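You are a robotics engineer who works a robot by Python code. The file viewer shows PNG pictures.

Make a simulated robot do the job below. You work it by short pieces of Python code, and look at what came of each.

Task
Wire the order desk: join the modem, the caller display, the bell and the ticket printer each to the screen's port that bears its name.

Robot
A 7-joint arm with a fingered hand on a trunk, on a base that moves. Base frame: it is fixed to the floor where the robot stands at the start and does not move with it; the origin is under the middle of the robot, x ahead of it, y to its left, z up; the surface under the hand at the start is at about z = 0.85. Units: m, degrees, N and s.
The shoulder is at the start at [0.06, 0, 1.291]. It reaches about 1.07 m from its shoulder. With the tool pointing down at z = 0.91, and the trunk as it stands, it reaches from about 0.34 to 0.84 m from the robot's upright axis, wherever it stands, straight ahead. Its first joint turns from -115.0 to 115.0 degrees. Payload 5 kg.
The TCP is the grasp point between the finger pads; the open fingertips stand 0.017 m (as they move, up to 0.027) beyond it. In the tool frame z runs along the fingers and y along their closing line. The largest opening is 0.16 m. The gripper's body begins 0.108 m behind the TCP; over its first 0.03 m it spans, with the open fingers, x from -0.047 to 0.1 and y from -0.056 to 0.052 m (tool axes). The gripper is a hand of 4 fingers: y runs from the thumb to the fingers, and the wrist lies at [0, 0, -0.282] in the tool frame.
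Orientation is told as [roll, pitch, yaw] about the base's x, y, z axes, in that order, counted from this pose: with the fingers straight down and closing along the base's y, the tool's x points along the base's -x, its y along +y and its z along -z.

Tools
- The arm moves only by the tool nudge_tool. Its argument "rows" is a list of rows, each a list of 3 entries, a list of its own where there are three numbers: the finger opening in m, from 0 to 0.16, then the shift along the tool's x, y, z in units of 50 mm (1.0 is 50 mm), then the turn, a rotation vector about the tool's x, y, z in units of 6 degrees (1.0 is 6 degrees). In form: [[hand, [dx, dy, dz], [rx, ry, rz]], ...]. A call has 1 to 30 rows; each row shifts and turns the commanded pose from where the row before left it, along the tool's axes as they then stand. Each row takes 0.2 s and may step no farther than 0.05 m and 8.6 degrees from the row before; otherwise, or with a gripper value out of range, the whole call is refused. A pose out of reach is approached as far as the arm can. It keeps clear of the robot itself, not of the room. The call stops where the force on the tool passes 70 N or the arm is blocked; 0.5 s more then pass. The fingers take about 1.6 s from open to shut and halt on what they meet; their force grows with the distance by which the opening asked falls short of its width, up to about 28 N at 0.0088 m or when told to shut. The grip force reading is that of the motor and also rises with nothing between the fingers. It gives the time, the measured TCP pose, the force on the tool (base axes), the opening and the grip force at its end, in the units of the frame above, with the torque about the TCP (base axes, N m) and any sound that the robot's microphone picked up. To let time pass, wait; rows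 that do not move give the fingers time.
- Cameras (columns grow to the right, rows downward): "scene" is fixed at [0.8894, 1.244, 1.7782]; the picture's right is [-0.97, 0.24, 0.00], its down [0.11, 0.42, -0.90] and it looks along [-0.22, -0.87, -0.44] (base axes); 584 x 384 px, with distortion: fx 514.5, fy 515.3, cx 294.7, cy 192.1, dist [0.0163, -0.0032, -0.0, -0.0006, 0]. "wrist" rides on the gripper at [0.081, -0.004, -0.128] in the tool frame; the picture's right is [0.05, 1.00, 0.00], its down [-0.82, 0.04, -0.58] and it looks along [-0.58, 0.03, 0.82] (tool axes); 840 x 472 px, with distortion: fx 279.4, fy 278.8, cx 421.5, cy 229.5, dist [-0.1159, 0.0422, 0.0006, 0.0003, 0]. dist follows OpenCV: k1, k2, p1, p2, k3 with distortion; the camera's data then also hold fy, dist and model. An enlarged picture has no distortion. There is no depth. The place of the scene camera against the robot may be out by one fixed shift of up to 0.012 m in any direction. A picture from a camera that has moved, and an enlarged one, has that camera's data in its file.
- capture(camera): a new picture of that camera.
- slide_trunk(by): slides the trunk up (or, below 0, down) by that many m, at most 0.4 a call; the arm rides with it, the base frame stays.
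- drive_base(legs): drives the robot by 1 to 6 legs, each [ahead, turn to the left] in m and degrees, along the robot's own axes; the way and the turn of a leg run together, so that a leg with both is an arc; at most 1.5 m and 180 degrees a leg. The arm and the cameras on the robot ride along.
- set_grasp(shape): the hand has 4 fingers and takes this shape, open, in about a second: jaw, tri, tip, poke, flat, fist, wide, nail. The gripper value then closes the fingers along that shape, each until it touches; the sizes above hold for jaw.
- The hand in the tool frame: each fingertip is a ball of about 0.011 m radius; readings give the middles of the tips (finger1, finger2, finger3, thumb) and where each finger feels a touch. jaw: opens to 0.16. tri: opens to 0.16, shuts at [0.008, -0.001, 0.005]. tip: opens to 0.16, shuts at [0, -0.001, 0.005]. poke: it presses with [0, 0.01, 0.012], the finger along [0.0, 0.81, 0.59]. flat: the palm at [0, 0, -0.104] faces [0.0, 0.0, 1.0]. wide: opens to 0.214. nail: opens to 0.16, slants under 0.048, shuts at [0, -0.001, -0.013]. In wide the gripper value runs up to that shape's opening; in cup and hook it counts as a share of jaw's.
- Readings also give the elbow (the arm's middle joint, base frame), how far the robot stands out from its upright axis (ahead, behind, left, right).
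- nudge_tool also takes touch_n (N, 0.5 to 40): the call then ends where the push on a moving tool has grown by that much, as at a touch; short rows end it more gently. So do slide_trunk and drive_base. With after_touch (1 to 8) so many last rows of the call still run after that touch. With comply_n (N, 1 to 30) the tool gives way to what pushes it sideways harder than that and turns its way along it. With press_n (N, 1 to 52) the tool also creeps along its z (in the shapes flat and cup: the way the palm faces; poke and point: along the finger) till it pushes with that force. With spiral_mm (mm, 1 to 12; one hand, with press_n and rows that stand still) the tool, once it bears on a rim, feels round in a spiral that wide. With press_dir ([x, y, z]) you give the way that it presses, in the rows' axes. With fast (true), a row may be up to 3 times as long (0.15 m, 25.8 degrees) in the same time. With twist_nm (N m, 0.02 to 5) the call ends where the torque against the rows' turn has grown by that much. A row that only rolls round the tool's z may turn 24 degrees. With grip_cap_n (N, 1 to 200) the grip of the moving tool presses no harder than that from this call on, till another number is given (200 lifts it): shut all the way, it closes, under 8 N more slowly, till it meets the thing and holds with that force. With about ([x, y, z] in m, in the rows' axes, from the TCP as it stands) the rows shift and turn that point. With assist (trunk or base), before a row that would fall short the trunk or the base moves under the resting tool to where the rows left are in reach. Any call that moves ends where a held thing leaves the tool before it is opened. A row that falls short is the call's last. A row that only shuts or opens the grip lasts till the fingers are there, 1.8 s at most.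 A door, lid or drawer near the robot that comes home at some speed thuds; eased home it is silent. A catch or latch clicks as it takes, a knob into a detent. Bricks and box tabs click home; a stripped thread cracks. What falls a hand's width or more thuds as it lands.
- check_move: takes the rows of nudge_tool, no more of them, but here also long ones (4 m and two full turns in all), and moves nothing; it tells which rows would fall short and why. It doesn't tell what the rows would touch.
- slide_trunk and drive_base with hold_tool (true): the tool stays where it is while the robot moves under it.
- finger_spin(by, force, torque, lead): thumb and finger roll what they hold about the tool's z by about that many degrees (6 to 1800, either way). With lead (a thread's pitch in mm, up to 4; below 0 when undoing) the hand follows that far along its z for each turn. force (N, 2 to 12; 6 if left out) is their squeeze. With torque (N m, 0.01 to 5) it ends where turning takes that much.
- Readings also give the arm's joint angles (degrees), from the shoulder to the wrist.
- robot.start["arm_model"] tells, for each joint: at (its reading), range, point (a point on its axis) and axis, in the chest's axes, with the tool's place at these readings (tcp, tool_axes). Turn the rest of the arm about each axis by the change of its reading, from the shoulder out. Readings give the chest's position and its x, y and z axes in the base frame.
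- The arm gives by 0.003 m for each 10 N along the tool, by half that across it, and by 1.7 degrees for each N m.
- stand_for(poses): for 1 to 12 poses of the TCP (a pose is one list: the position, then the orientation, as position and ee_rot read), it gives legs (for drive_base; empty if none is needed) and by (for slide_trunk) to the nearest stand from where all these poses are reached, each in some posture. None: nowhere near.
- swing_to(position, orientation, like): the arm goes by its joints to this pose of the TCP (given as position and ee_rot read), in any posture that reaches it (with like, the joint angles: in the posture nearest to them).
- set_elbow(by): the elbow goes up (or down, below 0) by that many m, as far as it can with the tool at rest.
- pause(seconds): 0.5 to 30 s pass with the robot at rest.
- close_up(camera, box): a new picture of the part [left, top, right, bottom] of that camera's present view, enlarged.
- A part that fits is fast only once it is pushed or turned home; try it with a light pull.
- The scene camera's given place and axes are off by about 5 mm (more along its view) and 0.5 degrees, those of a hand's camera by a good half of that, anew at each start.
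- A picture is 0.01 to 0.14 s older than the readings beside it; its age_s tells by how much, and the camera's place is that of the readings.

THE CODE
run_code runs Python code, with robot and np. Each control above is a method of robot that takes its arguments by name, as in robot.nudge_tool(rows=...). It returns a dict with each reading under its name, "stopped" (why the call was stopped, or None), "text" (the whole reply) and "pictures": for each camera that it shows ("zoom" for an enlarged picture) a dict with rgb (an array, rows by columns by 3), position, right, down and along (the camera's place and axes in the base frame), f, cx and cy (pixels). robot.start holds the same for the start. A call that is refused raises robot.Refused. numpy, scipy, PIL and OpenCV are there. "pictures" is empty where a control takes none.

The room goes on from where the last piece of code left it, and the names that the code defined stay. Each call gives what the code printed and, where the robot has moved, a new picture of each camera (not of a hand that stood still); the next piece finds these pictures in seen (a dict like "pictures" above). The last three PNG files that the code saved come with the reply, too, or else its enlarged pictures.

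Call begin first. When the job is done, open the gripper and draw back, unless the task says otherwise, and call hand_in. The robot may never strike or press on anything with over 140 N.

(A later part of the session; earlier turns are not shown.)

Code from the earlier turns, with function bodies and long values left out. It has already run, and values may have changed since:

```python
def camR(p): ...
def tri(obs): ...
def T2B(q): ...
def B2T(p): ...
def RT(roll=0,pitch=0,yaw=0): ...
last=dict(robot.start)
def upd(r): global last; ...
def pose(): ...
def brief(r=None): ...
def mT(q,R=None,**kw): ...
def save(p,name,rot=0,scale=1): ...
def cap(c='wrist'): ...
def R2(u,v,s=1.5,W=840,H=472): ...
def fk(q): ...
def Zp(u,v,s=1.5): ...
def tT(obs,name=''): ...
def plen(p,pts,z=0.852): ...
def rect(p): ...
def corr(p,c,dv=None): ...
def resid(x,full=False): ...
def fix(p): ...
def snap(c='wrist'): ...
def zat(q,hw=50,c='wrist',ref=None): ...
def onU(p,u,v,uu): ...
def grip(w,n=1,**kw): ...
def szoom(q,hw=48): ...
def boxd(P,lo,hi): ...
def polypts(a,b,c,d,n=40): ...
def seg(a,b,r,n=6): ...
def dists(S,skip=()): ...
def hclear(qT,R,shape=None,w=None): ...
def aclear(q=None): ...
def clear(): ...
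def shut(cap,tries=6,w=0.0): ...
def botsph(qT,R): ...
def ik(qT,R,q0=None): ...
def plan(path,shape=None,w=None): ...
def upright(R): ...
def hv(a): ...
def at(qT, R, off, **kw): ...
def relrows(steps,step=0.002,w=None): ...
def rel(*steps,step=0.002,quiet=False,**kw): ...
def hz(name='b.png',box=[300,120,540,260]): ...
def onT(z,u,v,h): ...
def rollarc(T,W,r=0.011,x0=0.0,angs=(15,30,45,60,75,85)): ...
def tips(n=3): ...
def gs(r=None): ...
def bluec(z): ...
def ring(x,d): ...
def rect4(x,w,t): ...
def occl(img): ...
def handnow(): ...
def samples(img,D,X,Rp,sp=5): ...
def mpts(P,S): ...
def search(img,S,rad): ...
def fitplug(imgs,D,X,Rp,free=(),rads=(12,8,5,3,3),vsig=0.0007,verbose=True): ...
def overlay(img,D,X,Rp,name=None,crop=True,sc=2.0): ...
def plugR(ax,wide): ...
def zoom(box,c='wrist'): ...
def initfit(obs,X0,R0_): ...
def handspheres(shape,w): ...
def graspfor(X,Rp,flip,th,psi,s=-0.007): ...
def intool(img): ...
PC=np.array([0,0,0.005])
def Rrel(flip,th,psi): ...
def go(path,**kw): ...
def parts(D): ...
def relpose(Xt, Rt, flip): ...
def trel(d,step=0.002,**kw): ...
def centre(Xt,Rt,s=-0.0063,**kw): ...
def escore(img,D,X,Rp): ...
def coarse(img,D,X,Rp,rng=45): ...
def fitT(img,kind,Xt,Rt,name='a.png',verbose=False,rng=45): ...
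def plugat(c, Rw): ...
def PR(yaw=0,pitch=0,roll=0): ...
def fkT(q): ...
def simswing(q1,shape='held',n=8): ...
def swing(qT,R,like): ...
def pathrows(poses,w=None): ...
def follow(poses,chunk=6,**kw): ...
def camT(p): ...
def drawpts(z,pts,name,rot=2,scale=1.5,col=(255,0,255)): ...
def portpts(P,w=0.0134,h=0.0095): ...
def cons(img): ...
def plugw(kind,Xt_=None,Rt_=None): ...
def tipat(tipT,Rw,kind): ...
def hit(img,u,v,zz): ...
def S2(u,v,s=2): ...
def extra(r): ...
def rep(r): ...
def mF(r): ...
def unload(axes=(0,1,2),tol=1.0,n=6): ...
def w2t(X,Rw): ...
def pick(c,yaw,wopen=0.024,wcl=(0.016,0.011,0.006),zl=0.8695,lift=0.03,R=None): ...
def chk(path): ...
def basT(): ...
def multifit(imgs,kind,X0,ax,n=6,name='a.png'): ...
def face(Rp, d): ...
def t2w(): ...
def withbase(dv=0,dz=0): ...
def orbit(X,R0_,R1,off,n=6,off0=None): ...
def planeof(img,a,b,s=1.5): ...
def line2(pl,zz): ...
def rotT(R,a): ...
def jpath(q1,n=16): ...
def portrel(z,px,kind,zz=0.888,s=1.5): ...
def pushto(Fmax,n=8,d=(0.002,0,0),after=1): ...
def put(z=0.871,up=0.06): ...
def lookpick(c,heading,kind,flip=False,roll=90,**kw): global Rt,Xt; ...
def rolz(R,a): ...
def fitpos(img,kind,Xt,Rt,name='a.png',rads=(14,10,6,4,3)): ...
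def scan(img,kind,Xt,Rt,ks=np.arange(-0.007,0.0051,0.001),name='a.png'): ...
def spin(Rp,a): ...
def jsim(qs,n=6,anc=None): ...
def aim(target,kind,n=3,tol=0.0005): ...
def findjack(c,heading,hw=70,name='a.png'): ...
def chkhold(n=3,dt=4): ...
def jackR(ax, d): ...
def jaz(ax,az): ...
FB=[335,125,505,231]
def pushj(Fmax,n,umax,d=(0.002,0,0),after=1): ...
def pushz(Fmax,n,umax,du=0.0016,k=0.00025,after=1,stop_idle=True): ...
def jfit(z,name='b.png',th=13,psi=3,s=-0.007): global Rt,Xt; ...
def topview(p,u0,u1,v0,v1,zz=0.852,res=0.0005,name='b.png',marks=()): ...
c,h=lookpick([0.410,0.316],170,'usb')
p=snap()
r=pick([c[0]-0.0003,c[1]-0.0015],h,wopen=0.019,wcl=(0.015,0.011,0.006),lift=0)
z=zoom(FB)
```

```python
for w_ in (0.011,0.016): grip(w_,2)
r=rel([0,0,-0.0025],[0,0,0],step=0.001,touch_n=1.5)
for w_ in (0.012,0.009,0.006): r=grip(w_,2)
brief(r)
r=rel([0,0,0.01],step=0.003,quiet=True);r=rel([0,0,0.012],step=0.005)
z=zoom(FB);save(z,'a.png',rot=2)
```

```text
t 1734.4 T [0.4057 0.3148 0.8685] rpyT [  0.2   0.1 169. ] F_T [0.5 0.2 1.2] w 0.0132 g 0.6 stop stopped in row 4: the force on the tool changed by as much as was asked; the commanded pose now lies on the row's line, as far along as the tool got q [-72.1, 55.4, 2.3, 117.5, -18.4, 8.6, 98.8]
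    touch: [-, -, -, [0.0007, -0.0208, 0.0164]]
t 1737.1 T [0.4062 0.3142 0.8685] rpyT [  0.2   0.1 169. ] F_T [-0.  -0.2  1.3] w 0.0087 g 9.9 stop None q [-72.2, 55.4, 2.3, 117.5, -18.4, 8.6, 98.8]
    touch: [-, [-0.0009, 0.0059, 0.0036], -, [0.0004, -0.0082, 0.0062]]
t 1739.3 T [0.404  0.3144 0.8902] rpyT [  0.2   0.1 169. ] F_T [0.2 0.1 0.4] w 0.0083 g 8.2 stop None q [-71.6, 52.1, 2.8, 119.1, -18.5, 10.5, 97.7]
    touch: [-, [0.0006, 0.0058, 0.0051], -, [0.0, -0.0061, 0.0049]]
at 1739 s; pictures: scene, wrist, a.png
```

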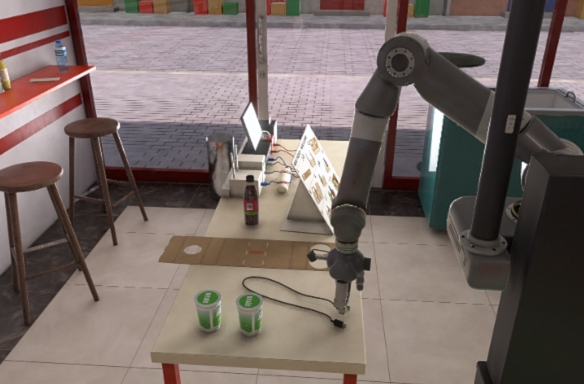

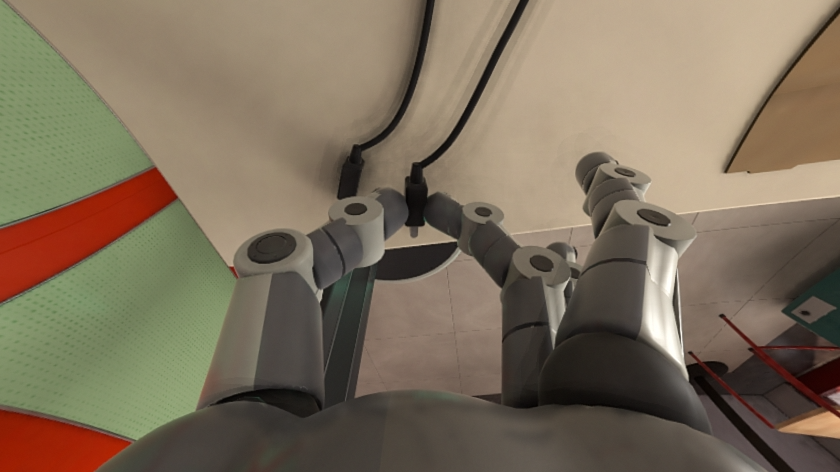

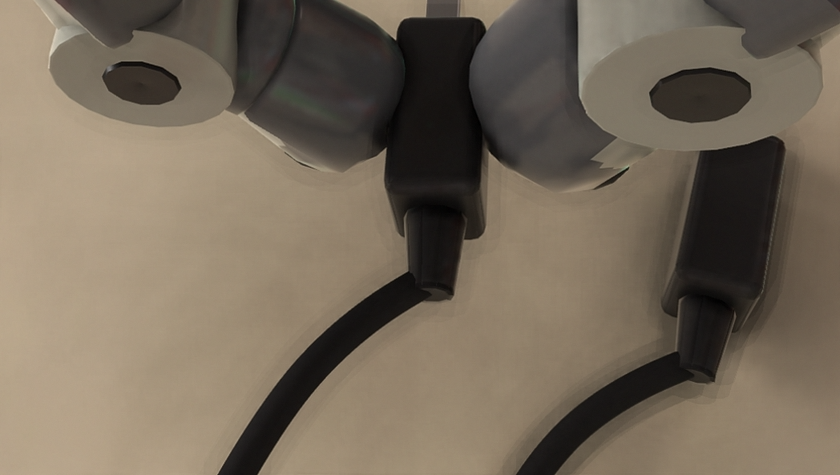

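```python
hv=0.26
path=[([0.38,0.28,0.89],RT(0,5,172)),([0.34,hv,0.885],RT(0,14,175)),([0.30,hv,0.865],RT(0,25,175)),([0.297,hv,0.815],RT(0,40,172)),([0.33,hv,0.745],RT(0,54,168))]
with withbase(0.17): plan(path,'tip',0.012)
print(last['chest position'], B2T(last['chest position']))
```

```text
[0.38 0.28 0.89] err 0.0 [-40.  55.  10. 110. -28.  14.  74.] H {'table': 0.0201, 'cups': 0.1848, 'sign': 0.2765, 'bottle': 0.4214} A {'table': 0.2556, 'cups': 0.297, 'sign': 0.4096, 'bottle': 0.5023}
[0.34  0.26  0.885] err 0.0 [-28.  55.  12. 117. -31.  -1.  71.] H {'table': 0.0182, 'cups': 0.2471, 'sign': 0.2667, 'bottle': 0.4363} A {'table': 0.2548, 'cups': 0.3625, 'sign': 0.4293, 'bottle': 0.5427}
[0.3   0.26  0.865] err 0.0 [-16.  60.  13. 123. -33. -21.  70.] H {'table': 0.0329, 'sign': 0.2803, 'cups': 0.3113, 'bottle': 0.472} A {'table': 0.2573, 'cups': 0.4307, 'sign': 0.4684, 'bottle': 0.6073}
[0.297 0.26  0.815] err 0.0 [ -5.  75.  14. 119. -36. -40.  70.] H {'table': 0.0371, 'sign': 0.2859, 'cups': 0.3363, 'bottle': 0.4862} A {'table': 0.2349, 'cups': 0.4721, 'sign': 0.484, 'bottle': 0.6622}
[0.33  0.26  0.745] err 0.0 [  1.  95.  16. 105. -42. -54.  73.] H {'table': 0.0435, 'sign': 0.2893, 'cups': 0.3171, 'bottle': 0.479} A {'table': 0.1922, 'cups': 0.478, 'sign': 0.4811, 'bottle': 0.6839}
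[0.1453, 0.4666, 1.3483] [-0.0094  0.4886  1.3483]
at 1739 s; pictures: none, as the robot has not moved
```

```python
r=upd(robot.drive_base(legs=[[-0.17,0]],hold_tool=True));brief(r);print(basT())
ok=go(path,step=0.012,ang=4)
z=zoom(FB);save(z,'a.png',rot=2)
```

```text
t 1743.4 T [0.4055 0.316  0.8902] rpyT [  0.2   0.  169.1] F_T [ 0.3  1.1 -0.7] w 0.0083 g 7.9 stop None q [-48.6, 56.3, 7.8, 106.0, -26.6, 22.1, 78.7]
    touch: [-, [-0.0001, 0.0059, 0.0051], -, [0.0003, -0.0061, 0.006]]
(array([-0.012,  0.66 ]), -108.1)
t 1744.8 T [0.381  0.28   0.8901] rpyT [ -0.2   4.9 172.1] F_T [-0.1  0.5 -0.6] w 0.0083 g 7.7 stop None q [-39.9, 55.7, 9.9, 109.2, -27.7, 14.6, 73.3]
    touch: [-, [-0.0011, 0.0057, 0.0057], -, [0.0003, -0.006, 0.0051]]
hand {'table': 0.0202, 'cups': 0.1837, 'sign': 0.2762, 'bottle': 0.4205} arm {'table': 0.2554, 'cups': 0.2961, 'sign': 0.4067, 'bottle': 0.4995} [0.217 0.342 1.535]
t 1746.3 T [0.3388 0.2587 0.8852] rpyT [  0.2  14.  174.9] F_T [-0.3 -0.3  0. ] w 0.0084 g 8.6 stop None q [-28.3, 55.6, 12.1, 116.7, -29.2, -1.2, 69.8]
    touch: [-, [0.0008, 0.0063, 0.0046], -, [0.0002, -0.0056, 0.0055]]
hand {'table': 0.0187, 'cups': 0.2484, 'sign': 0.266, 'bottle': 0.4367} arm {'table': 0.2548, 'cups': 0.3629, 'sign': 0.4278, 'bottle': 0.5416} [0.162 0.303 1.536]
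t 1748.0 T [0.3002 0.2609 0.8649] rpyT [  0.   25.2 174.9] F_T [-0.1 -0.7 -1. ] w 0.0084 g 8.1 stop None q [-15.3, 60.6, 13.8, 122.8, -31.8, -20.3, 68.2]
    touch: [-, [0.0002, 0.0062, 0.0058], -, [0.0005, -0.006, 0.0047]]
hand {'table': 0.0329, 'sign': 0.2812, 'cups': 0.3116, 'bottle': 0.4726} arm {'table': 0.2575, 'cups': 0.4316, 'sign': 0.4688, 'bottle': 0.6081} [0.096 0.258 1.506]
t 1749.5 T [0.2964 0.2609 0.8149] rpyT [ -0.2  39.8 172.1] F_T [-0.6  0.6  0.4] w 0.0084 g 8.1 stop None q [-5.4, 75.3, 13.7, 118.4, -36.8, -40.3, 70.4]
    touch: [-, [0.0005, 0.0062, 0.0051], -, [0.0003, -0.006, 0.0055]]
hand {'table': 0.0373, 'sign': 0.2866, 'cups': 0.3373, 'bottle': 0.4867} arm {'table': 0.2352, 'cups': 0.4719, 'sign': 0.4842, 'bottle': 0.6621} [0.038 0.219 1.413]
t 1751.7 T [0.3304 0.2595 0.7434] rpyT [ -0.2  54.2 167.8] F_T [-0.1 -0.3 -0.1] w 0.0084 g 7.5 stop None q [2.0, 95.5, 16.7, 103.9, -43.4, -52.8, 72.4]
    touch: [-, [0.0006, 0.0057, 0.006], -, [-0.0002, -0.006, 0.0054]]
hand {'table': 0.0445, 'sign': 0.2893, 'cups': 0.3177, 'bottle': 0.4789} arm {'table': 0.1936, 'cups': 0.4797, 'sign': 0.4822, 'bottle': 0.6855} [-0.009  0.219  1.277]
at 1752 s; pictures: scene, wrist, a.png
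```

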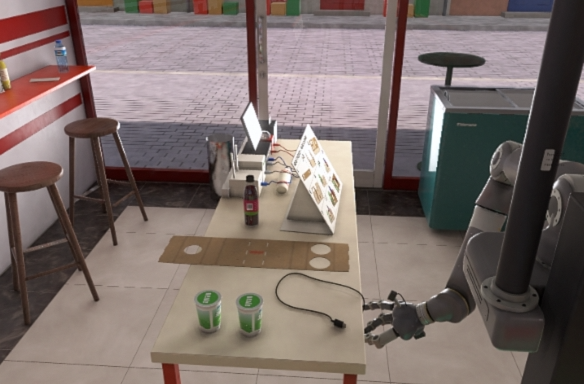

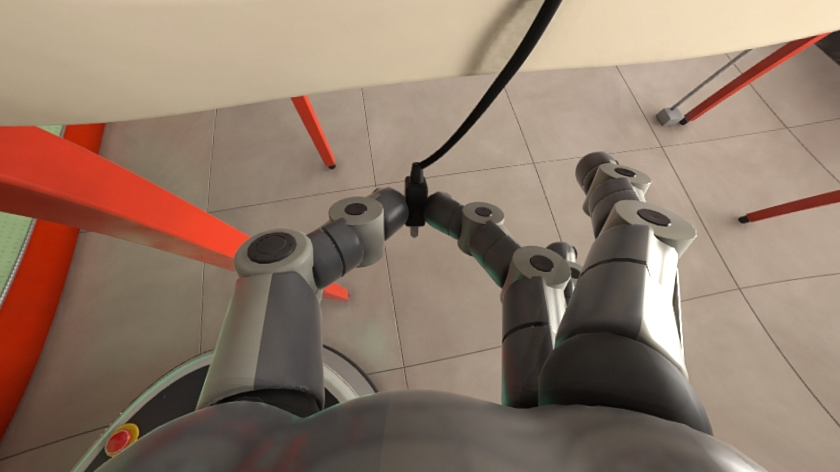

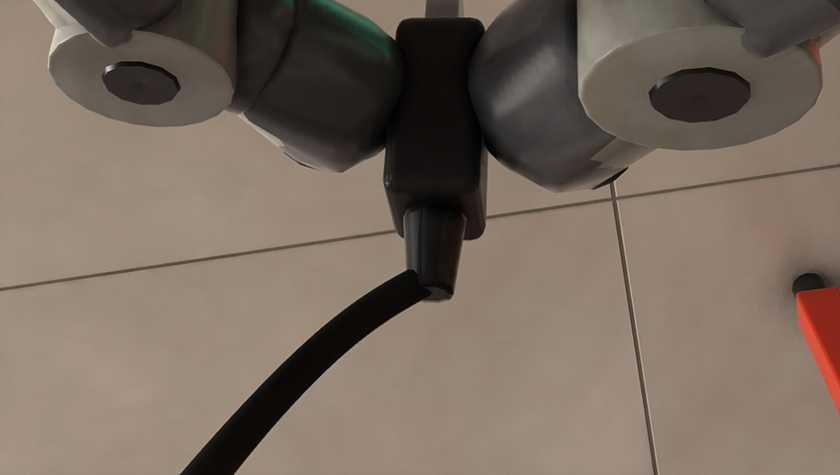

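```python
for w_ in (0.0095,0.013,0.017,0.022,0.03,0.04): grip(w_,3)
r=upd(robot.pause(seconds=2));brief(r)
p=snap();save(p,'b.png')
```

```text
t 1760.9 T [0.3304 0.2597 0.7437] rpyT [ -0.2  54.2 167.8] F_T [0.3 0.2 0.5] w 0.0388 g 0.0 stop None q [1.9, 95.5, 16.8, 103.9, -43.3, -52.8, 72.3]
at 1761 s; pictures: scene, wrist, b.png
```

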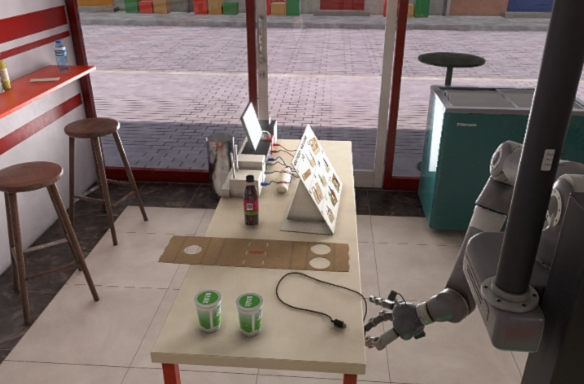

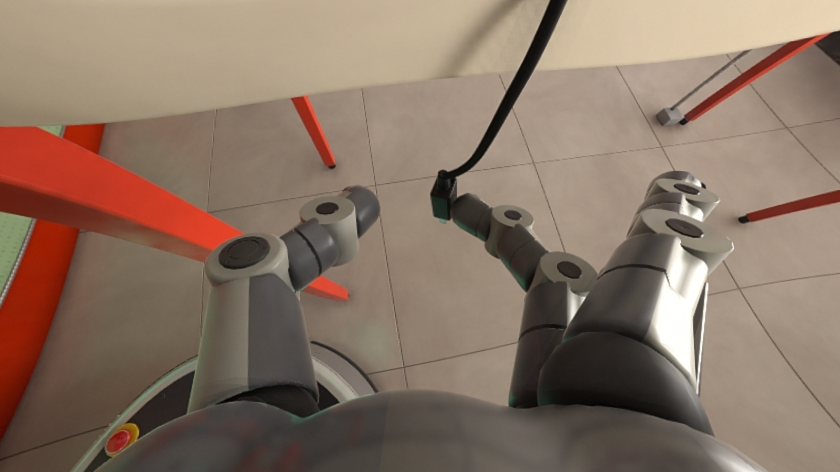

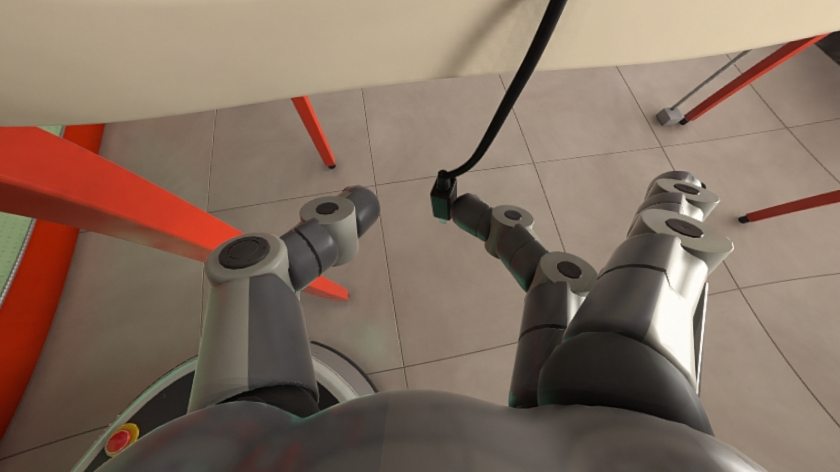

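```python
rel([0,-0.015,0],step=0.002,quiet=True)
rel([-0.03,-0.005,0.005],step=0.004)
r=upd(robot.pause(seconds=2))
p1=snap();save(p1,'b.png')
```

```text
t 1764.9 T [0.3004 0.2393 0.7508] rpyT [ -0.1  54.2 167.9] F_T [ 0.9 -0.2  0.5] w 0.0388 g 0.1 stop None q [4.5, 93.1, 14.5, 104.2, -48.7, -52.8, 76.7]
at 1767 s; pictures: scene, wrist, b.png
```

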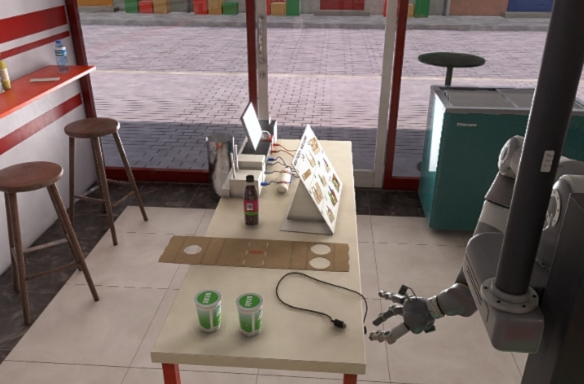

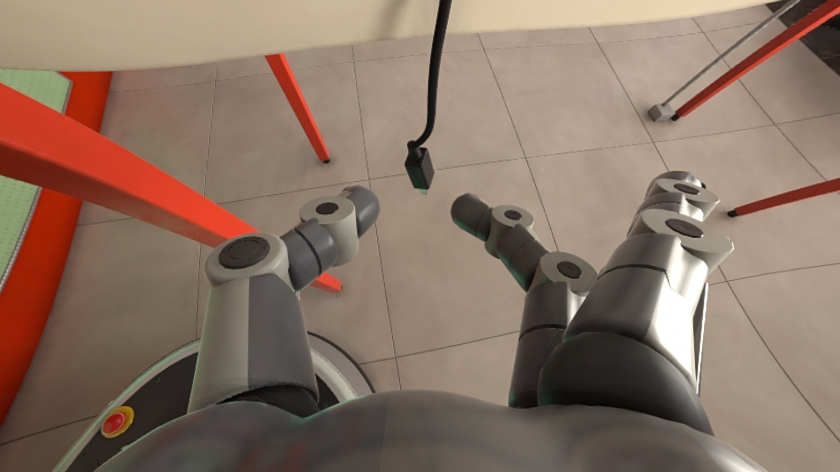

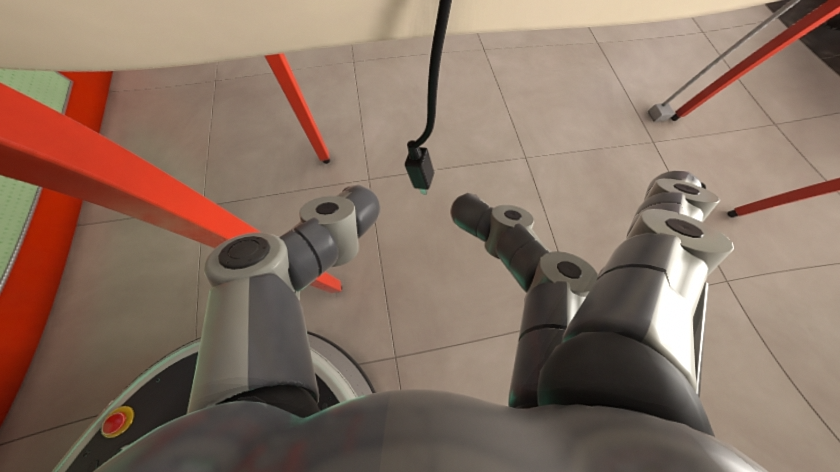

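```python
z1=zoom([420-65,168-37,420+65,168+37]);save(z1,'c.png')
ok=go([([0.26,0.22,0.77],RT(0,57,185)),([0.25,0.185,0.78],RT(0,60,205))],step=0.015,ang=5)
p2=snap();save(p2,'b.png')
```

```text
t 1768.2 T [0.2584 0.2195 0.7692] rpyT [   0.5   56.6 -174.5] F_T [-0.5  0.2  0.6] w 0.0394 g 0.0 stop None q [3.5, 89.1, 7.3, 95.1, -79.8, -57.1, 100.7]
hand {'table': 0.0641, 'sign': 0.2674, 'cups': 0.3866, 'bottle': 0.4845} arm {'table': 0.2762, 'sign': 0.4639, 'cups': 0.5673, 'bottle': 0.6974} [-0.025  0.213  1.317]
t 1769.6 T [0.2502 0.1867 0.7805] rpyT [   0.2   60.1 -154.7] F_T [-0.  -0.2  0. ] w 0.0394 g 0.1 stop None q [-1.7, 92.7, 2.6, 73.3, -99.3, -75.8, 126.7]
hand {'table': 0.0408, 'sign': 0.2313, 'cups': 0.3797, 'bottle': 0.4463} arm {'table': 0.2714, 'sign': 0.3971, 'cups': 0.5903, 'bottle': 0.6485} [0.007 0.216 1.292]
at 1770 s; pictures: scene, wrist, c.png, b.png
```

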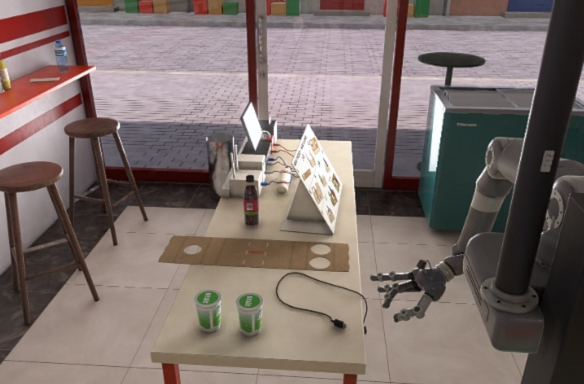

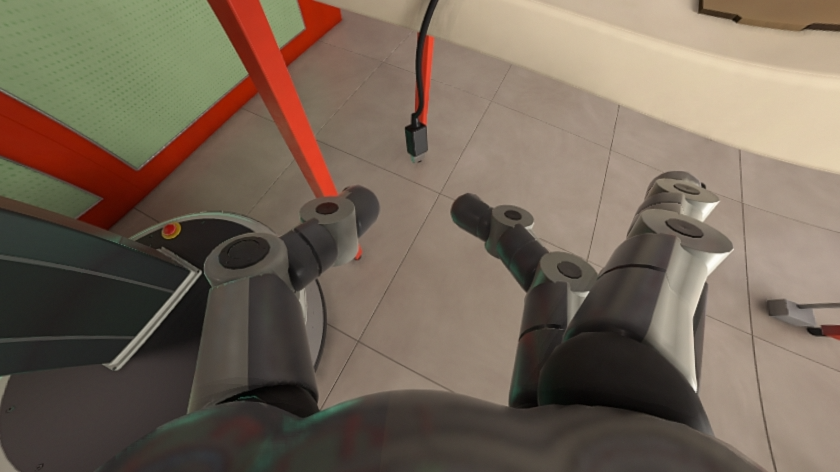

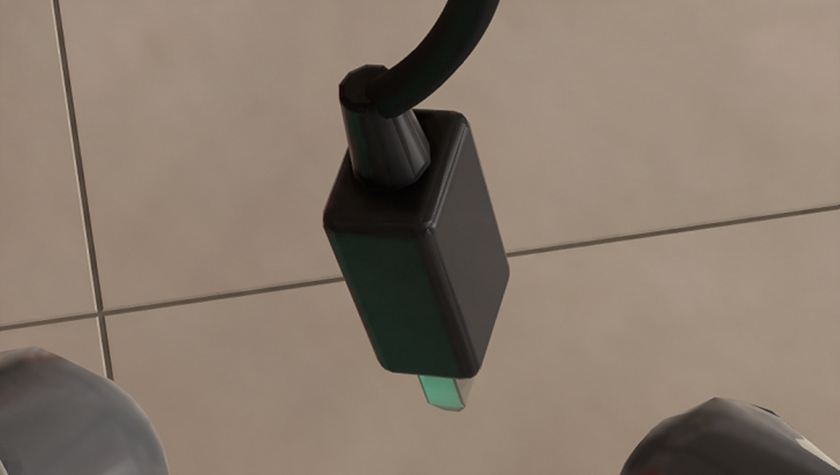

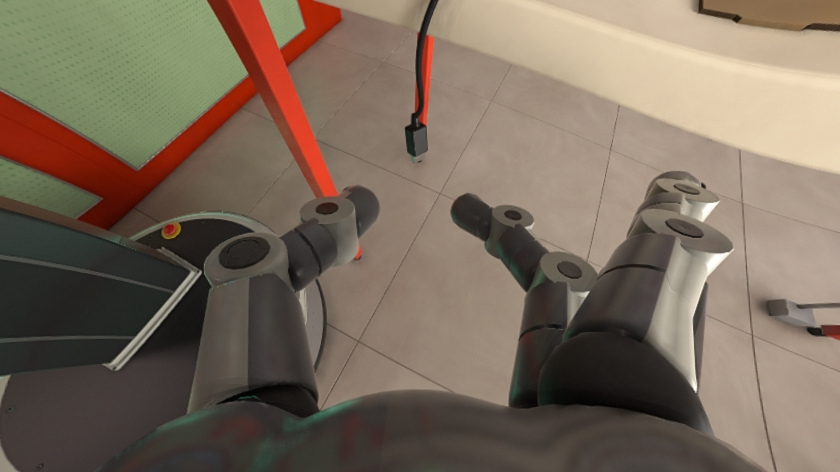

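```python
z2=zoom([417-60,140-34,417+60,140+34]);save(z2,'c.png')
def R1(u,v): return u,v
X0,e=tri([(z1,415,250),(z2,420,237)]);print(B2T(X0),e)
Xa,_=tri([(z1,365,80),(z2,415,60)]);Xb,_=tri([(z1,445,400),(z2,428,385)]);print(B2T(Xa),B2T(Xb))
X,Rp=multifit([z1,z2],'usb',X0,Xb-Xa)
```

```text
[0.3361 0.2277 0.7342] [0.0002, 0.0002]
[0.3421 0.2322 0.7555] [0.3304 0.224  0.7119]
0.81 [0.3369 0.2276 0.7329] [-0.22 -0.23 -0.95] [ 0.89 -0.43 -0.1 ]
0.81 [0.3369 0.2276 0.7329] [-0.22 -0.23 -0.95] [ 0.89 -0.43 -0.1 ]
0.55 [0.3364 0.2277 0.7338] [-0.21 -0.23 -0.95] [-0.   -0.97  0.23]
at 1770 s; pictures: c.png, a.png
```

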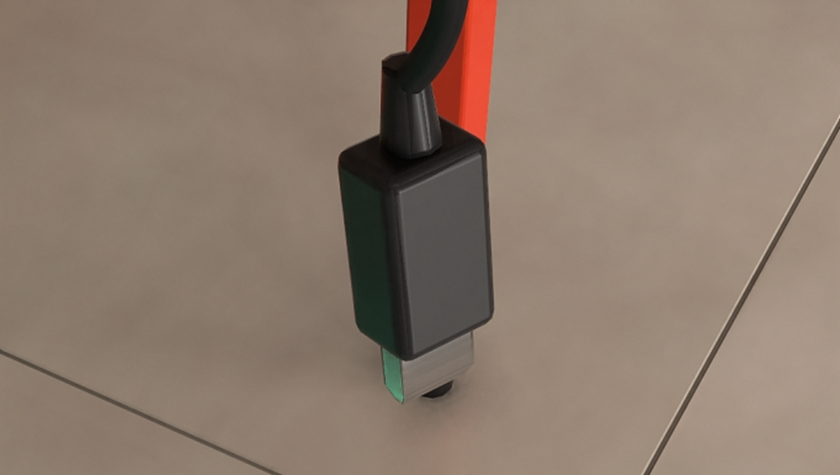

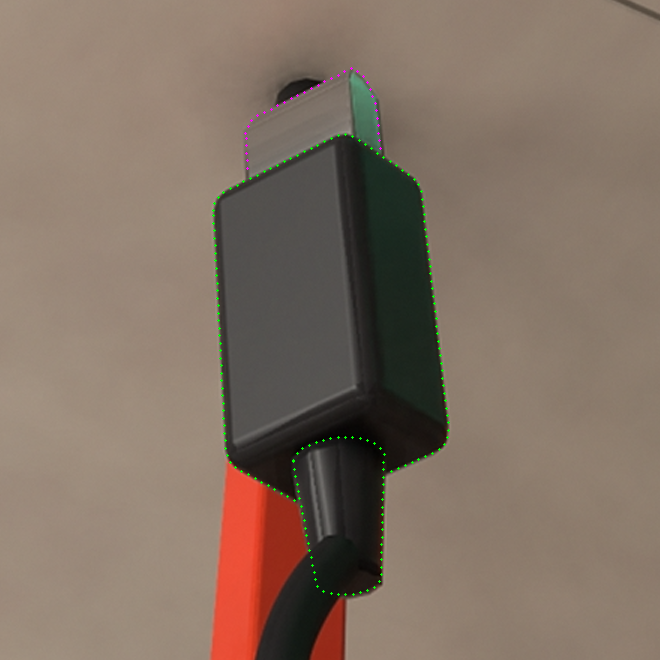

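```python
print(B2T(Rp[:,2]))
hv=0.2276
Rr=pose()[1]
for th,psi in((12,10),(12,5),(18,10)):
    qg,Rg=graspfor(X,spin(Rp,2),True,th,psi,s=-0.0062)
    print(th,psi,qg.round(4),B2T(Rg[:,2]).round(2),B2T(Rg[:,0]).round(2),B2T(Rg[:,1]).round(2),hclear(qg,Rg,'tip',0.03))
qg,Rg=graspfor(X,spin(Rp,2),True,12,10,s=-0.0062)
a=B2T(Rg[:,2])
for dv in(-0.10,-0.15):
  with withbase(dv):
    print('dv',dv)
    plan([([0.23,hv-0.08,0.78],Rr)]+[([0.23,hv-0.08,0.78],rolz(Rr,-k)) for k in(45,90,135,180)]+[(qg-a*0.07,Rg),(qg-a*0.03,Rg),(qg,Rg)],'tip',0.03)
```

```text
[-0.3901 -0.8715  0.2972]
12 10 [0.3368 0.2248 0.7411] [ 0.28  0.84 -0.47] [-0.45 -0.32 -0.84] [-0.85  0.45  0.28] {'table': 0.0, 'sign': 0.1802, 'cups': 0.3068, 'bottle': 0.4178}
12 5 [0.3367 0.2249 0.7412] [ 0.3   0.83 -0.48] [-0.37 -0.36 -0.86] [-0.88  0.43  0.2 ] {'table': 0.0018, 'sign': 0.1845, 'cups': 0.3044, 'bottle': 0.4212}
18 10 [0.337  0.225  0.7416] [ 0.24  0.8  -0.55] [-0.48 -0.4  -0.78] [-0.85  0.45  0.29] {'table': -0.008, 'sign': 0.1792, 'cups': 0.3044, 'bottle': 0.4139}
dv -0.1
[0.23  0.148 0.78 ] err 0.0 [ -0.  90.   2.  85. -97. -71. 115.] H {'table': 0.0606, 'sign': 0.2128, 'cups': 0.4164, 'bottle': 0.4472} A {'table': 0.2902, 'sign': 0.3981, 'cups': 0.6217, 'bottle': 0.6554}
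[0.23  0.148 0.78 ] err 0.0 [   1.   90.    3.   85. -100.  -70.   70.] H {'table': 0.051, 'sign': 0.2198, 'cups': 0.3824, 'bottle': 0.4457} A {'table': 0.2902, 'sign': 0.3981, 'cups': 0.6217, 'bottle': 0.6554}
[0.23  0.148 0.78 ] err 0.0 [   3.   90.    5.   85. -103.  -68.   26.] H {'table': 0.0583, 'sign': 0.2943, 'cups': 0.3796, 'bottle': 0.4941} A {'table': 0.2902, 'sign': 0.3981, 'cups': 0.6217, 'bottle': 0.6554}
[0.23  0.148 0.78 ] err 0.0 [   6.   91.    8.   85. -108.  -65.  -18.] H {'table': 0.0928, 'sign': 0.3157, 'cups': 0.3938, 'bottle': 0.539} A {'table': 0.2902, 'sign': 0.3982, 'cups': 0.6217, 'bottle': 0.6554}
[0.23  0.148 0.78 ] err 0.0 [  10.   91.   12.   85. -115.  -61.  -61.] H {'table': 0.1048, 'sign': 0.2805, 'cups': 0.428, 'bottle': 0.5211} A {'table': 0.2902, 'sign': 0.3982, 'cups': 0.6217, 'bottle': 0.6555}
[0.317 0.166 0.774] err 0.0 [ -18.  107.   11.   38. -122. -106.  -11.] H {'table': 0.0118, 'sign': 0.1697, 'cups': 0.3335, 'bottle': 0.4075} A {'table': 0.0677, 'sign': 0.1475, 'bottle': 0.4084, 'wrap': 0.4725}
[0.328 0.2   0.755] err 0.0 [ -20.  106.   10.   44. -123. -100.  -16.] H {'table': 0.0078, 'sign': 0.1729, 'cups': 0.3182, 'bottle': 0.4124} A {'table': 0.0501, 'sign': 0.1447, 'bottle': 0.4038, 'cups': 0.4524}
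[0.337 0.225 0.741] err 0.0 [ -22.  107.   10.   46. -124.  -95.  -19.] H {'table': 0.0, 'sign': 0.1802, 'cups': 0.3068, 'bottle': 0.4178} A {'table': 0.038, 'sign': 0.1477, 'bottle': 0.4021, 'cups': 0.4301}
dv -0.15
[0.23  0.148 0.78 ] err 0.0 [ -0.  89.   2.  94. -94. -67. 106.] H {'table': 0.0606, 'sign': 0.2128, 'cups': 0.4164, 'bottle': 0.4472} A {'table': 0.2902, 'sign': 0.3981, 'cups': 0.6217, 'bottle': 0.6554}
[0.23  0.148 0.78 ] err 0.0 [  1.  89.   3.  94. -96. -66.  61.] H {'table': 0.051, 'sign': 0.2198, 'cups': 0.3824, 'bottle': 0.4457} A {'table': 0.2902, 'sign': 0.3981, 'cups': 0.6217, 'bottle': 0.6554}
[0.23  0.148 0.78 ] err 0.0 [  2.  89.   4.  94. -98. -65.  16.] H {'table': 0.0583, 'sign': 0.2943, 'cups': 0.3796, 'bottle': 0.4941} A {'table': 0.2902, 'sign': 0.3981, 'cups': 0.6217, 'bottle': 0.6554}
[0.23  0.148 0.78 ] err 0.0 [   4.   90.    6.   94. -102.  -62.  -28.] H {'table': 0.0928, 'sign': 0.3157, 'cups': 0.3938, 'bottle': 0.539} A {'table': 0.2902, 'sign': 0.3982, 'cups': 0.6217, 'bottle': 0.6554}
[0.23  0.148 0.78 ] err 0.0 [   7.   90.    9.   94. -107.  -59.  -72.] H {'table': 0.1048, 'sign': 0.2805, 'cups': 0.428, 'bottle': 0.5211} A {'table': 0.2902, 'sign': 0.3982, 'cups': 0.6217, 'bottle': 0.6555}
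[0.317 0.166 0.774] err 0.0 [ -22.  100.    6.   56. -120.  -94.  -23.] H {'table': 0.0118, 'sign': 0.1697, 'cups': 0.3335, 'bottle': 0.4075} A {'table': 0.0677, 'sign': 0.1475, 'bottle': 0.4084, 'wrap': 0.4725}
[0.328 0.2   0.755] err 0.0 [ -24.  101.    6.   59. -120.  -89.  -27.] H {'table': 0.0078, 'sign': 0.1729, 'cups': 0.3182, 'bottle': 0.4124} A {'table': 0.0501, 'sign': 0.1447, 'bottle': 0.4038, 'cups': 0.4524}
[0.337 0.225 0.741] err 0.0 [ -25.  102.    6.   60. -119.  -86.  -29.] H {'table': 0.0, 'sign': 0.1802, 'cups': 0.3068, 'bottle': 0.4178} A {'table': 0.038, 'sign': 0.1477, 'bottle': 0.4021, 'cups': 0.4301}
at 1770 s; pictures: none, as the robot has not moved
```

```python
for sp in(-10,-5,0,2,5,10):
  for th,psi in((12,10),(8,10),(12,0),(4,10)):
    qg,Rg=graspfor(X,spin(Rp,sp),True,th,psi,s=-0.0062)
    print(sp,th,psi,qg.round(4),B2T(Rg[:,2]).round(2),hclear(qg,Rg,'tip',0.026)['table'])
```

```text
-10 12 10 [0.3378 0.2246 0.741 ] [ 0.09  0.89 -0.44] -0.0263
-10 8 10 [0.3376 0.2244 0.7407] [ 0.12  0.92 -0.38] -0.0174
-10 12 0 [0.3376 0.2246 0.7411] [ 0.12  0.88 -0.46] -0.0217
-10 4 10 [0.3375 0.2243 0.7404] [ 0.15  0.94 -0.32] -0.0071
-5 12 10 [0.3374 0.2246 0.7411] [ 0.17  0.88 -0.45] -0.0141
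-5 8 10 [0.3372 0.2245 0.7408] [ 0.2   0.9  -0.39] -0.0064
-5 12 0 [0.3372 0.2247 0.7411] [ 0.2   0.86 -0.47] -0.0115
-5 4 10 [0.3371 0.2244 0.7405] [ 0.23  0.91 -0.33] 0.002
0 12 10 [0.337  0.2248 0.7411] [ 0.25  0.85 -0.46] -0.0043
0 8 10 [0.3368 0.2247 0.7408] [ 0.28  0.87 -0.41] 0.0027
0 12 0 [0.3368 0.2249 0.7412] [ 0.28  0.83 -0.48] -0.0003
0 4 10 [0.3367 0.2246 0.7405] [ 0.31  0.89 -0.34] 0.0104
2 12 10 [0.3368 0.2248 0.7411] [ 0.28  0.84 -0.47] 0.0
2 8 10 [0.3367 0.2247 0.7408] [ 0.31  0.86 -0.41] 0.0067
2 12 0 [0.3367 0.2249 0.7412] [ 0.31  0.82 -0.48] 0.0042
2 4 10 [0.3365 0.2247 0.7405] [ 0.34  0.87 -0.35] 0.0141
5 12 10 [0.3366 0.2249 0.7412] [ 0.33  0.82 -0.47] 0.0066
5 8 10 [0.3364 0.2248 0.7409] [ 0.36  0.83 -0.41] 0.0129
5 12 0 [0.3364 0.2251 0.7412] [ 0.36  0.79 -0.49] 0.0109
5 4 10 [0.3363 0.2248 0.7406] [ 0.39  0.85 -0.35] 0.0199
10 12 10 [0.3362 0.2251 0.7412] [ 0.41  0.78 -0.48] 0.0176
10 8 10 [0.336  0.2251 0.7409] [ 0.44  0.79 -0.42] 0.0235
10 12 0 [0.3361 0.2253 0.7413] [ 0.43  0.75 -0.5 ] 0.0219
10 4 10 [0.3359 0.225  0.7406] [ 0.47  0.81 -0.36] 0.03
at 1770 s; pictures: none, as the robot has not moved
```

```python
qg,Rg=graspfor(X,spin(Rp,6),True,11,10,s=-0.0062);a=B2T(Rg[:,2]);print(qg,hclear(qg,Rg,'tip',0.028))
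P0=[0.23,hv-0.08,0.78]
ok=go([(P0,Rr)],step=0.015,w=0.028)
r=upd(robot.drive_base(legs=[[0.13,0]],hold_tool=True));brief(r);print(basT())
ok=go([(P0,rolz(Rr,-k)) for k in(45,90,135,180)],step=0.02,ang=8)
plan([(qg-a*0.08+[-0.04,0,0],Rg),(qg-a*0.07,Rg),(qg-a*0.03,Rg),(qg,Rg)],'tip',0.028)
```

```text
[0.3365 0.225  0.7411] {'table': 0.0103, 'sign': 0.1976, 'cups': 0.3103, 'bottle': 0.4293}
t 1770.5 T [0.23   0.1479 0.7788] rpyT [   0.    60.3 -154.9] F_T [0.2 0.8 0.4] w 0.0272 g 0.0 stop None q [-0.1, 95.5, 1.8, 64.1, -100.7, -81.4, 133.9]
hand {'table': 0.0609, 'sign': 0.2133, 'cups': 0.4166, 'bottle': 0.4475} arm {'table': 0.2915, 'sign': 0.3997, 'cups': 0.6229, 'bottle': 0.6572} [-0.005  0.219  1.273]
t 1773.8 T [0.2285 0.1487 0.7787] rpyT [   0.2   60.3 -154.8] F_T [ 0.2 -0.6 -0.9] w 0.028 g 0.0 stop None q [-0.5, 89.7, 1.3, 90.5, -95.2, -69.2, 109.3]
(array([-0.01,  0.53]), -108.0)
t 1775.5 T [0.2329 0.1474 0.7806] rpyT [ 50.7  37.5 -91.2] F_T [ 0.3 -0.4 -0.3] w 0.028 g 0.1 stop None q [0.0, 89.3, 2.1, 90.6, -96.5, -68.0, 64.5]
hand {'table': 0.0475, 'sign': 0.218, 'cups': 0.3793, 'bottle': 0.4427} arm {'table': 0.289, 'sign': 0.3964, 'cups': 0.6209, 'bottle': 0.6536} [-0.004  0.083  1.314]
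t 1777.1 T [0.2269 0.1477 0.7808] rpyT [ 60.1  -0.3 -65.3] F_T [-0.7  1.1 -0.9] w 0.028 g 0.1 stop None q [1.6, 89.5, 3.1, 90.9, -98.0, -67.0, 19.2]
hand {'table': 0.0617, 'sign': 0.2958, 'cups': 0.3827, 'bottle': 0.4967} arm {'table': 0.2931, 'sign': 0.4015, 'cups': 0.624, 'bottle': 0.6588} [-0.015  0.083  1.313]
t 1778.7 T [0.2312 0.1467 0.7769] rpyT [ 51.2 -37.9 -38. ] F_T [-0.7  1.1 -0.7] w 0.028 g 0.2 stop None q [3.1, 90.7, 5.2, 89.2, -101.9, -65.4, -24.3]
hand {'table': 0.0924, 'sign': 0.3145, 'cups': 0.3937, 'bottle': 0.5382} arm {'table': 0.2884, 'sign': 0.3958, 'cups': 0.6212, 'bottle': 0.6537} [-0.023  0.084  1.309]
t 1780.3 T [0.23   0.1468 0.7825] rpyT [ -0.6 -59.9  25.2] F_T [-0.8  0.5  0.7] w 0.028 g 0.0 stop None q [5.4, 90.0, 7.2, 90.8, -104.6, -62.4, -70.0]
hand {'table': 0.1043, 'sign': 0.2807, 'cups': 0.4281, 'bottle': 0.5216} arm {'table': 0.2911, 'sign': 0.3997, 'cups': 0.6212, 'bottle': 0.6563} [-0.038  0.084  1.314]
[0.268 0.16  0.778] err 0.0 [ -16.   99.    3.   58. -118.  -95.  -27.] H {'table': 0.0475, 'sign': 0.2137, 'cups': 0.3797, 'bottle': 0.4488} A {'table': 0.1324, 'sign': 0.2126, 'bottle': 0.476, 'wrap': 0.5249}
[0.312 0.168 0.773] err 0.0 [ -19.  101.    5.   54. -117.  -95.  -24.] H {'table': 0.0202, 'sign': 0.1861, 'cups': 0.3384, 'bottle': 0.4166} A {'table': 0.0897, 'sign': 0.1723, 'bottle': 0.4343, 'wrap': 0.4963}
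[0.326 0.201 0.755] err 0.0 [ -22.  102.    5.   57. -117.  -90.  -27.] H {'table': 0.0202, 'sign': 0.1929, 'cups': 0.3208, 'bottle': 0.4263} A {'table': 0.0706, 'sign': 0.1672, 'bottle': 0.427, 'cups': 0.4653}
[0.336 0.225 0.741] err 0.0 [ -23.  103.    6.   58. -116.  -87.  -30.] H {'table': 0.0103, 'sign': 0.1976, 'cups': 0.3103, 'bottle': 0.4293} A {'table': 0.0572, 'sign': 0.1678, 'bottle': 0.4231, 'cups': 0.4423}
at 1780 s; pictures: scene, wrist
```

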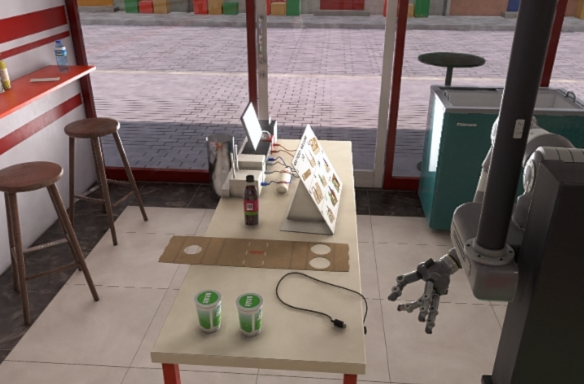

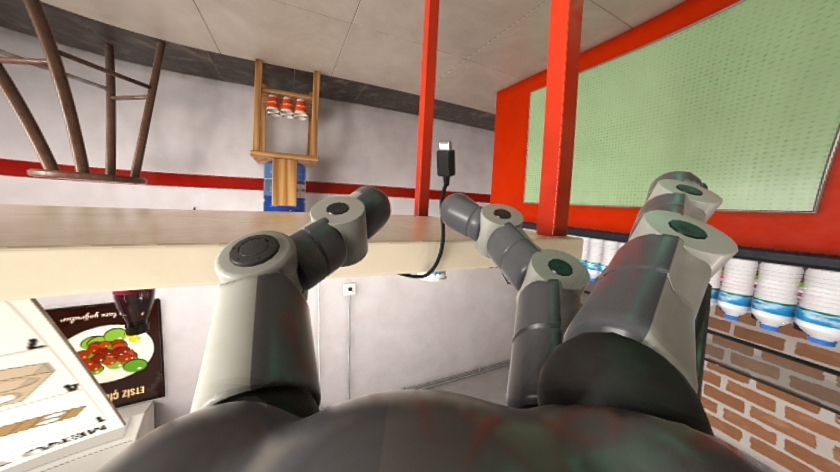

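```python
ok=go([(qg-a*0.08+[-0.04,0,0],Rg),(qg-a*0.06,Rg)],step=0.012,ang=5,touch_n=4)
if ok: ok=go([(qg-a*0.028,Rg)],step=0.005,touch_n=3)
z=zat(B2T(X),hw=65)
Xt,Rt=fitT(z,'usb',*w2t(X,Rp));plugw('usb');relpose(Xt,Rt,True)
```

```text
t 1782.4 T [0.2682 0.1611 0.7776] rpyT [ 30.6 -57.9  31.9] F_T [-0.1  0.5 -1.1] w 0.028 g 0.2 stop None q [-15.2, 99.4, 4.3, 57.4, -119.7, -95.3, -26.0]
hand {'table': 0.0479, 'sign': 0.2134, 'cups': 0.3794, 'bottle': 0.4493} arm {'table': 0.1313, 'sign': 0.2119, 'bottle': 0.4756, 'wrap': 0.5249} [0.095 0.11  1.251]
t 1784.9 T [0.3148 0.1756 0.7702] rpyT [ 29.4 -58.2  32.8] F_T [-0.4 -0.4 -0.1] w 0.028 g 0.0 stop None q [-19.0, 101.1, 6.0, 54.9, -118.3, -93.3, -24.8]
hand {'table': 0.0211, 'sign': 0.1897, 'cups': 0.3338, 'bottle': 0.4188} arm {'table': 0.0865, 'sign': 0.1719, 'bottle': 0.434, 'cups': 0.4908} [0.119 0.121 1.24 ]
t 1786.7 T [0.3277 0.2036 0.7522] rpyT [ 29.2 -58.2  32.8] F_T [ 0.6  0.2 -0.4] w 0.028 g 0.0 stop None q [-20.4, 101.1, 7.0, 58.4, -119.3, -88.5, -27.7]
hand {'table': 0.0191, 'sign': 0.1941, 'cups': 0.3191, 'bottle': 0.427} arm {'table': 0.069, 'sign': 0.1676, 'bottle': 0.4269, 'cups': 0.4621} [0.129 0.126 1.235]
score 0.90 plug c [0.3372 0.2298 0.7338] tip [0.3326 0.225  0.7129] ypr [-134.    72.5  -18.3]
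pinch in plug mm [-9.   1.4 26.9] theta 11.5 psi 9.9 roll 5.6
at 1787 s; pictures: scene, wrist, a.png
```

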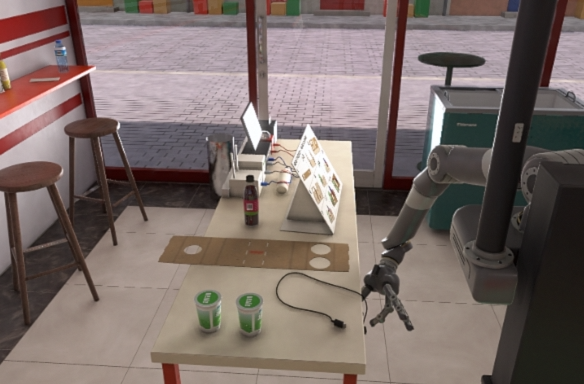

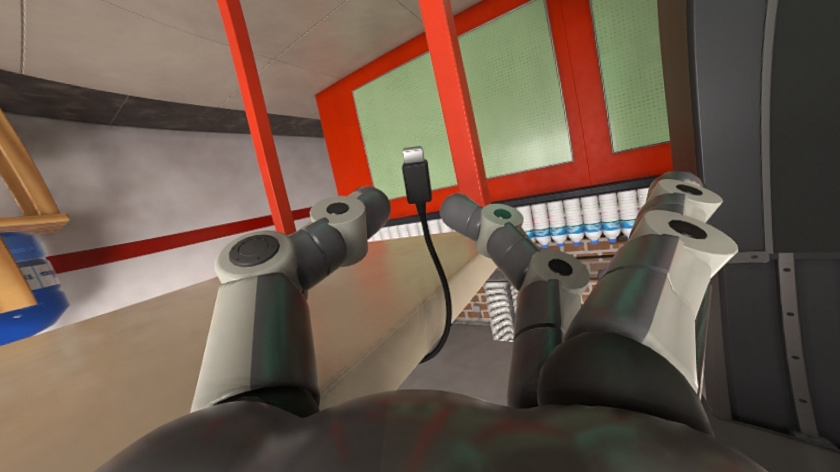

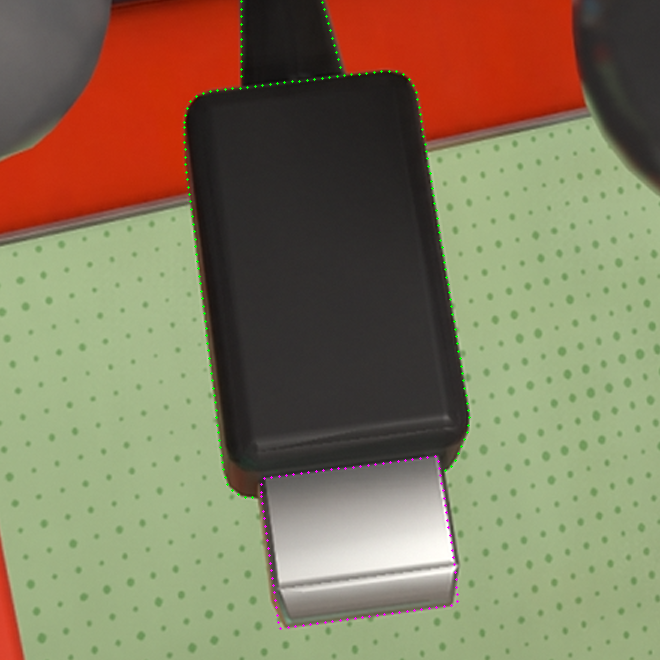

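```python
Xt=centre(Xt,Rt,s=-0.0062,touch_n=3);clear()
z=zoom(FB)
Xt,Rt=fitpos(z,'usb',Xt,Rt);relpose(Xt,Rt,True);save(z,'b.png',rot=2)
```

```text
t 1789.9 T [0.3357 0.2238 0.7422] rpyT [ 29.6 -57.8  32.6] F_T [-0.1  0.1  0.8] w 0.028 g 0.1 stop None q [-22.1, 101.5, 7.0, 60.2, -118.9, -85.3, -29.5]
hand {'table': 0.0107, 'sign': 0.1975, 'cups': 0.3109, 'bottle': 0.4292} arm {'table': 0.0574, 'sign': 0.1681, 'bottle': 0.423, 'cups': 0.4418} [0.139 0.131 1.232]
score 0.89 pinch in plug mm [-5.3  0.3  2.1] theta 11.5 psi 9.9 roll 5.6
at 1790 s; pictures: scene, wrist, a.png, b.png
```

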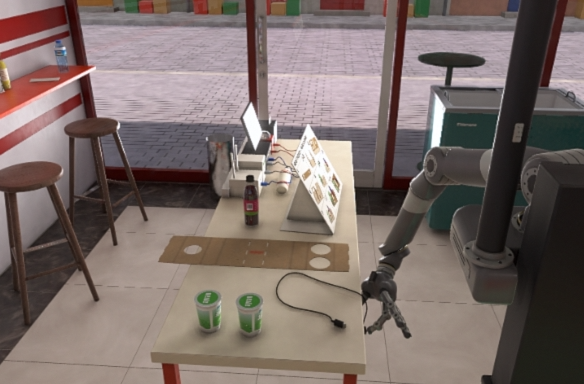

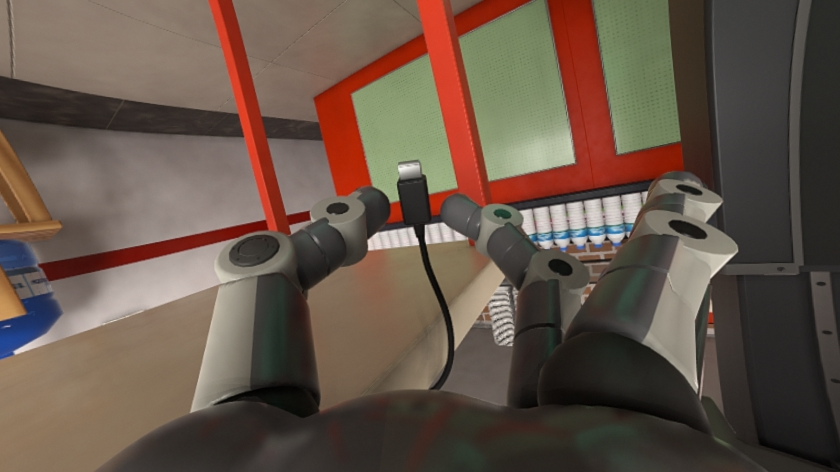

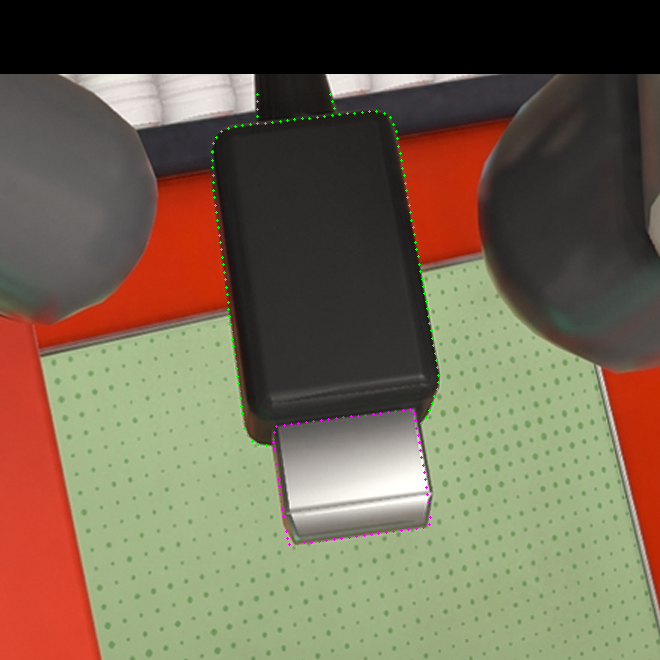

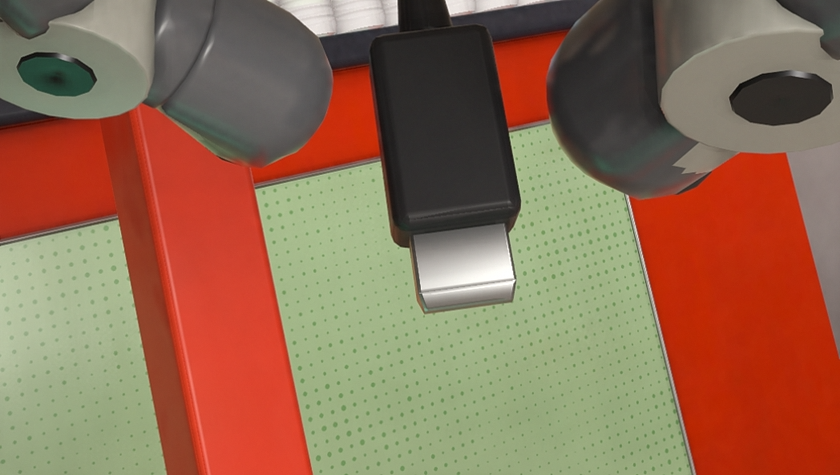

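```python
Xt=centre(Xt,Rt,s=-0.0062,step=0.001)
z=zoom(FB);Xt,Rt=fitpos(z,'usb',Xt,Rt,name=None);relpose(Xt,Rt,True)
e=Rt.T@(PC-Xt)*1000
if abs(e[2])>1.0 or abs(e[0]+6.2)>1.3:
    Xt=centre(Xt,Rt,s=-0.0062,step=0.001)
    z=zoom(FB);Xt,Rt=fitpos(z,'usb',Xt,Rt,name=None);relpose(Xt,Rt,True)
for w_ in(0.021,0.017,0.013,0.008): r=grip(w_,2,grip_cap_n=200)
brief(r)
z=zoom(FB);Xt,Rt=fitT(z,'usb',Xt,Rt);relpose(Xt,Rt,True);save(z,'b.png',rot=2)
```

```text
t 1790.6 T [0.3369 0.2269 0.7429] rpyT [ 29.7 -57.8  32.5] F_T [ 0.5 -0.  -0.4] w 0.028 g 0.0 stop None q [-22.3, 101.4, 7.1, 60.6, -118.9, -85.0, -29.8]
score 0.88 pinch in plug mm [-5.7  0.3 -0.7] theta 11.5 psi 9.9 roll 5.6
t 1794.7 T [0.3369 0.2267 0.743 ] rpyT [ 29.6 -57.8  32.6] F_T [ 0.   0.6 -0.6] w 0.0143 g 20.2 stop None q [-22.3, 101.4, 7.1, 60.6, -118.9, -85.0, -29.8]
    touch: [-, [-0.001, 0.0066, 0.0047], -, [0.0009, -0.0089, 0.0043]]
score 0.85 pinch in plug mm [-5.8 -0.4 -0.3] theta 12.2 psi 4.7 roll 0.5
at 1795 s; pictures: scene, wrist, a.png, b.png
```

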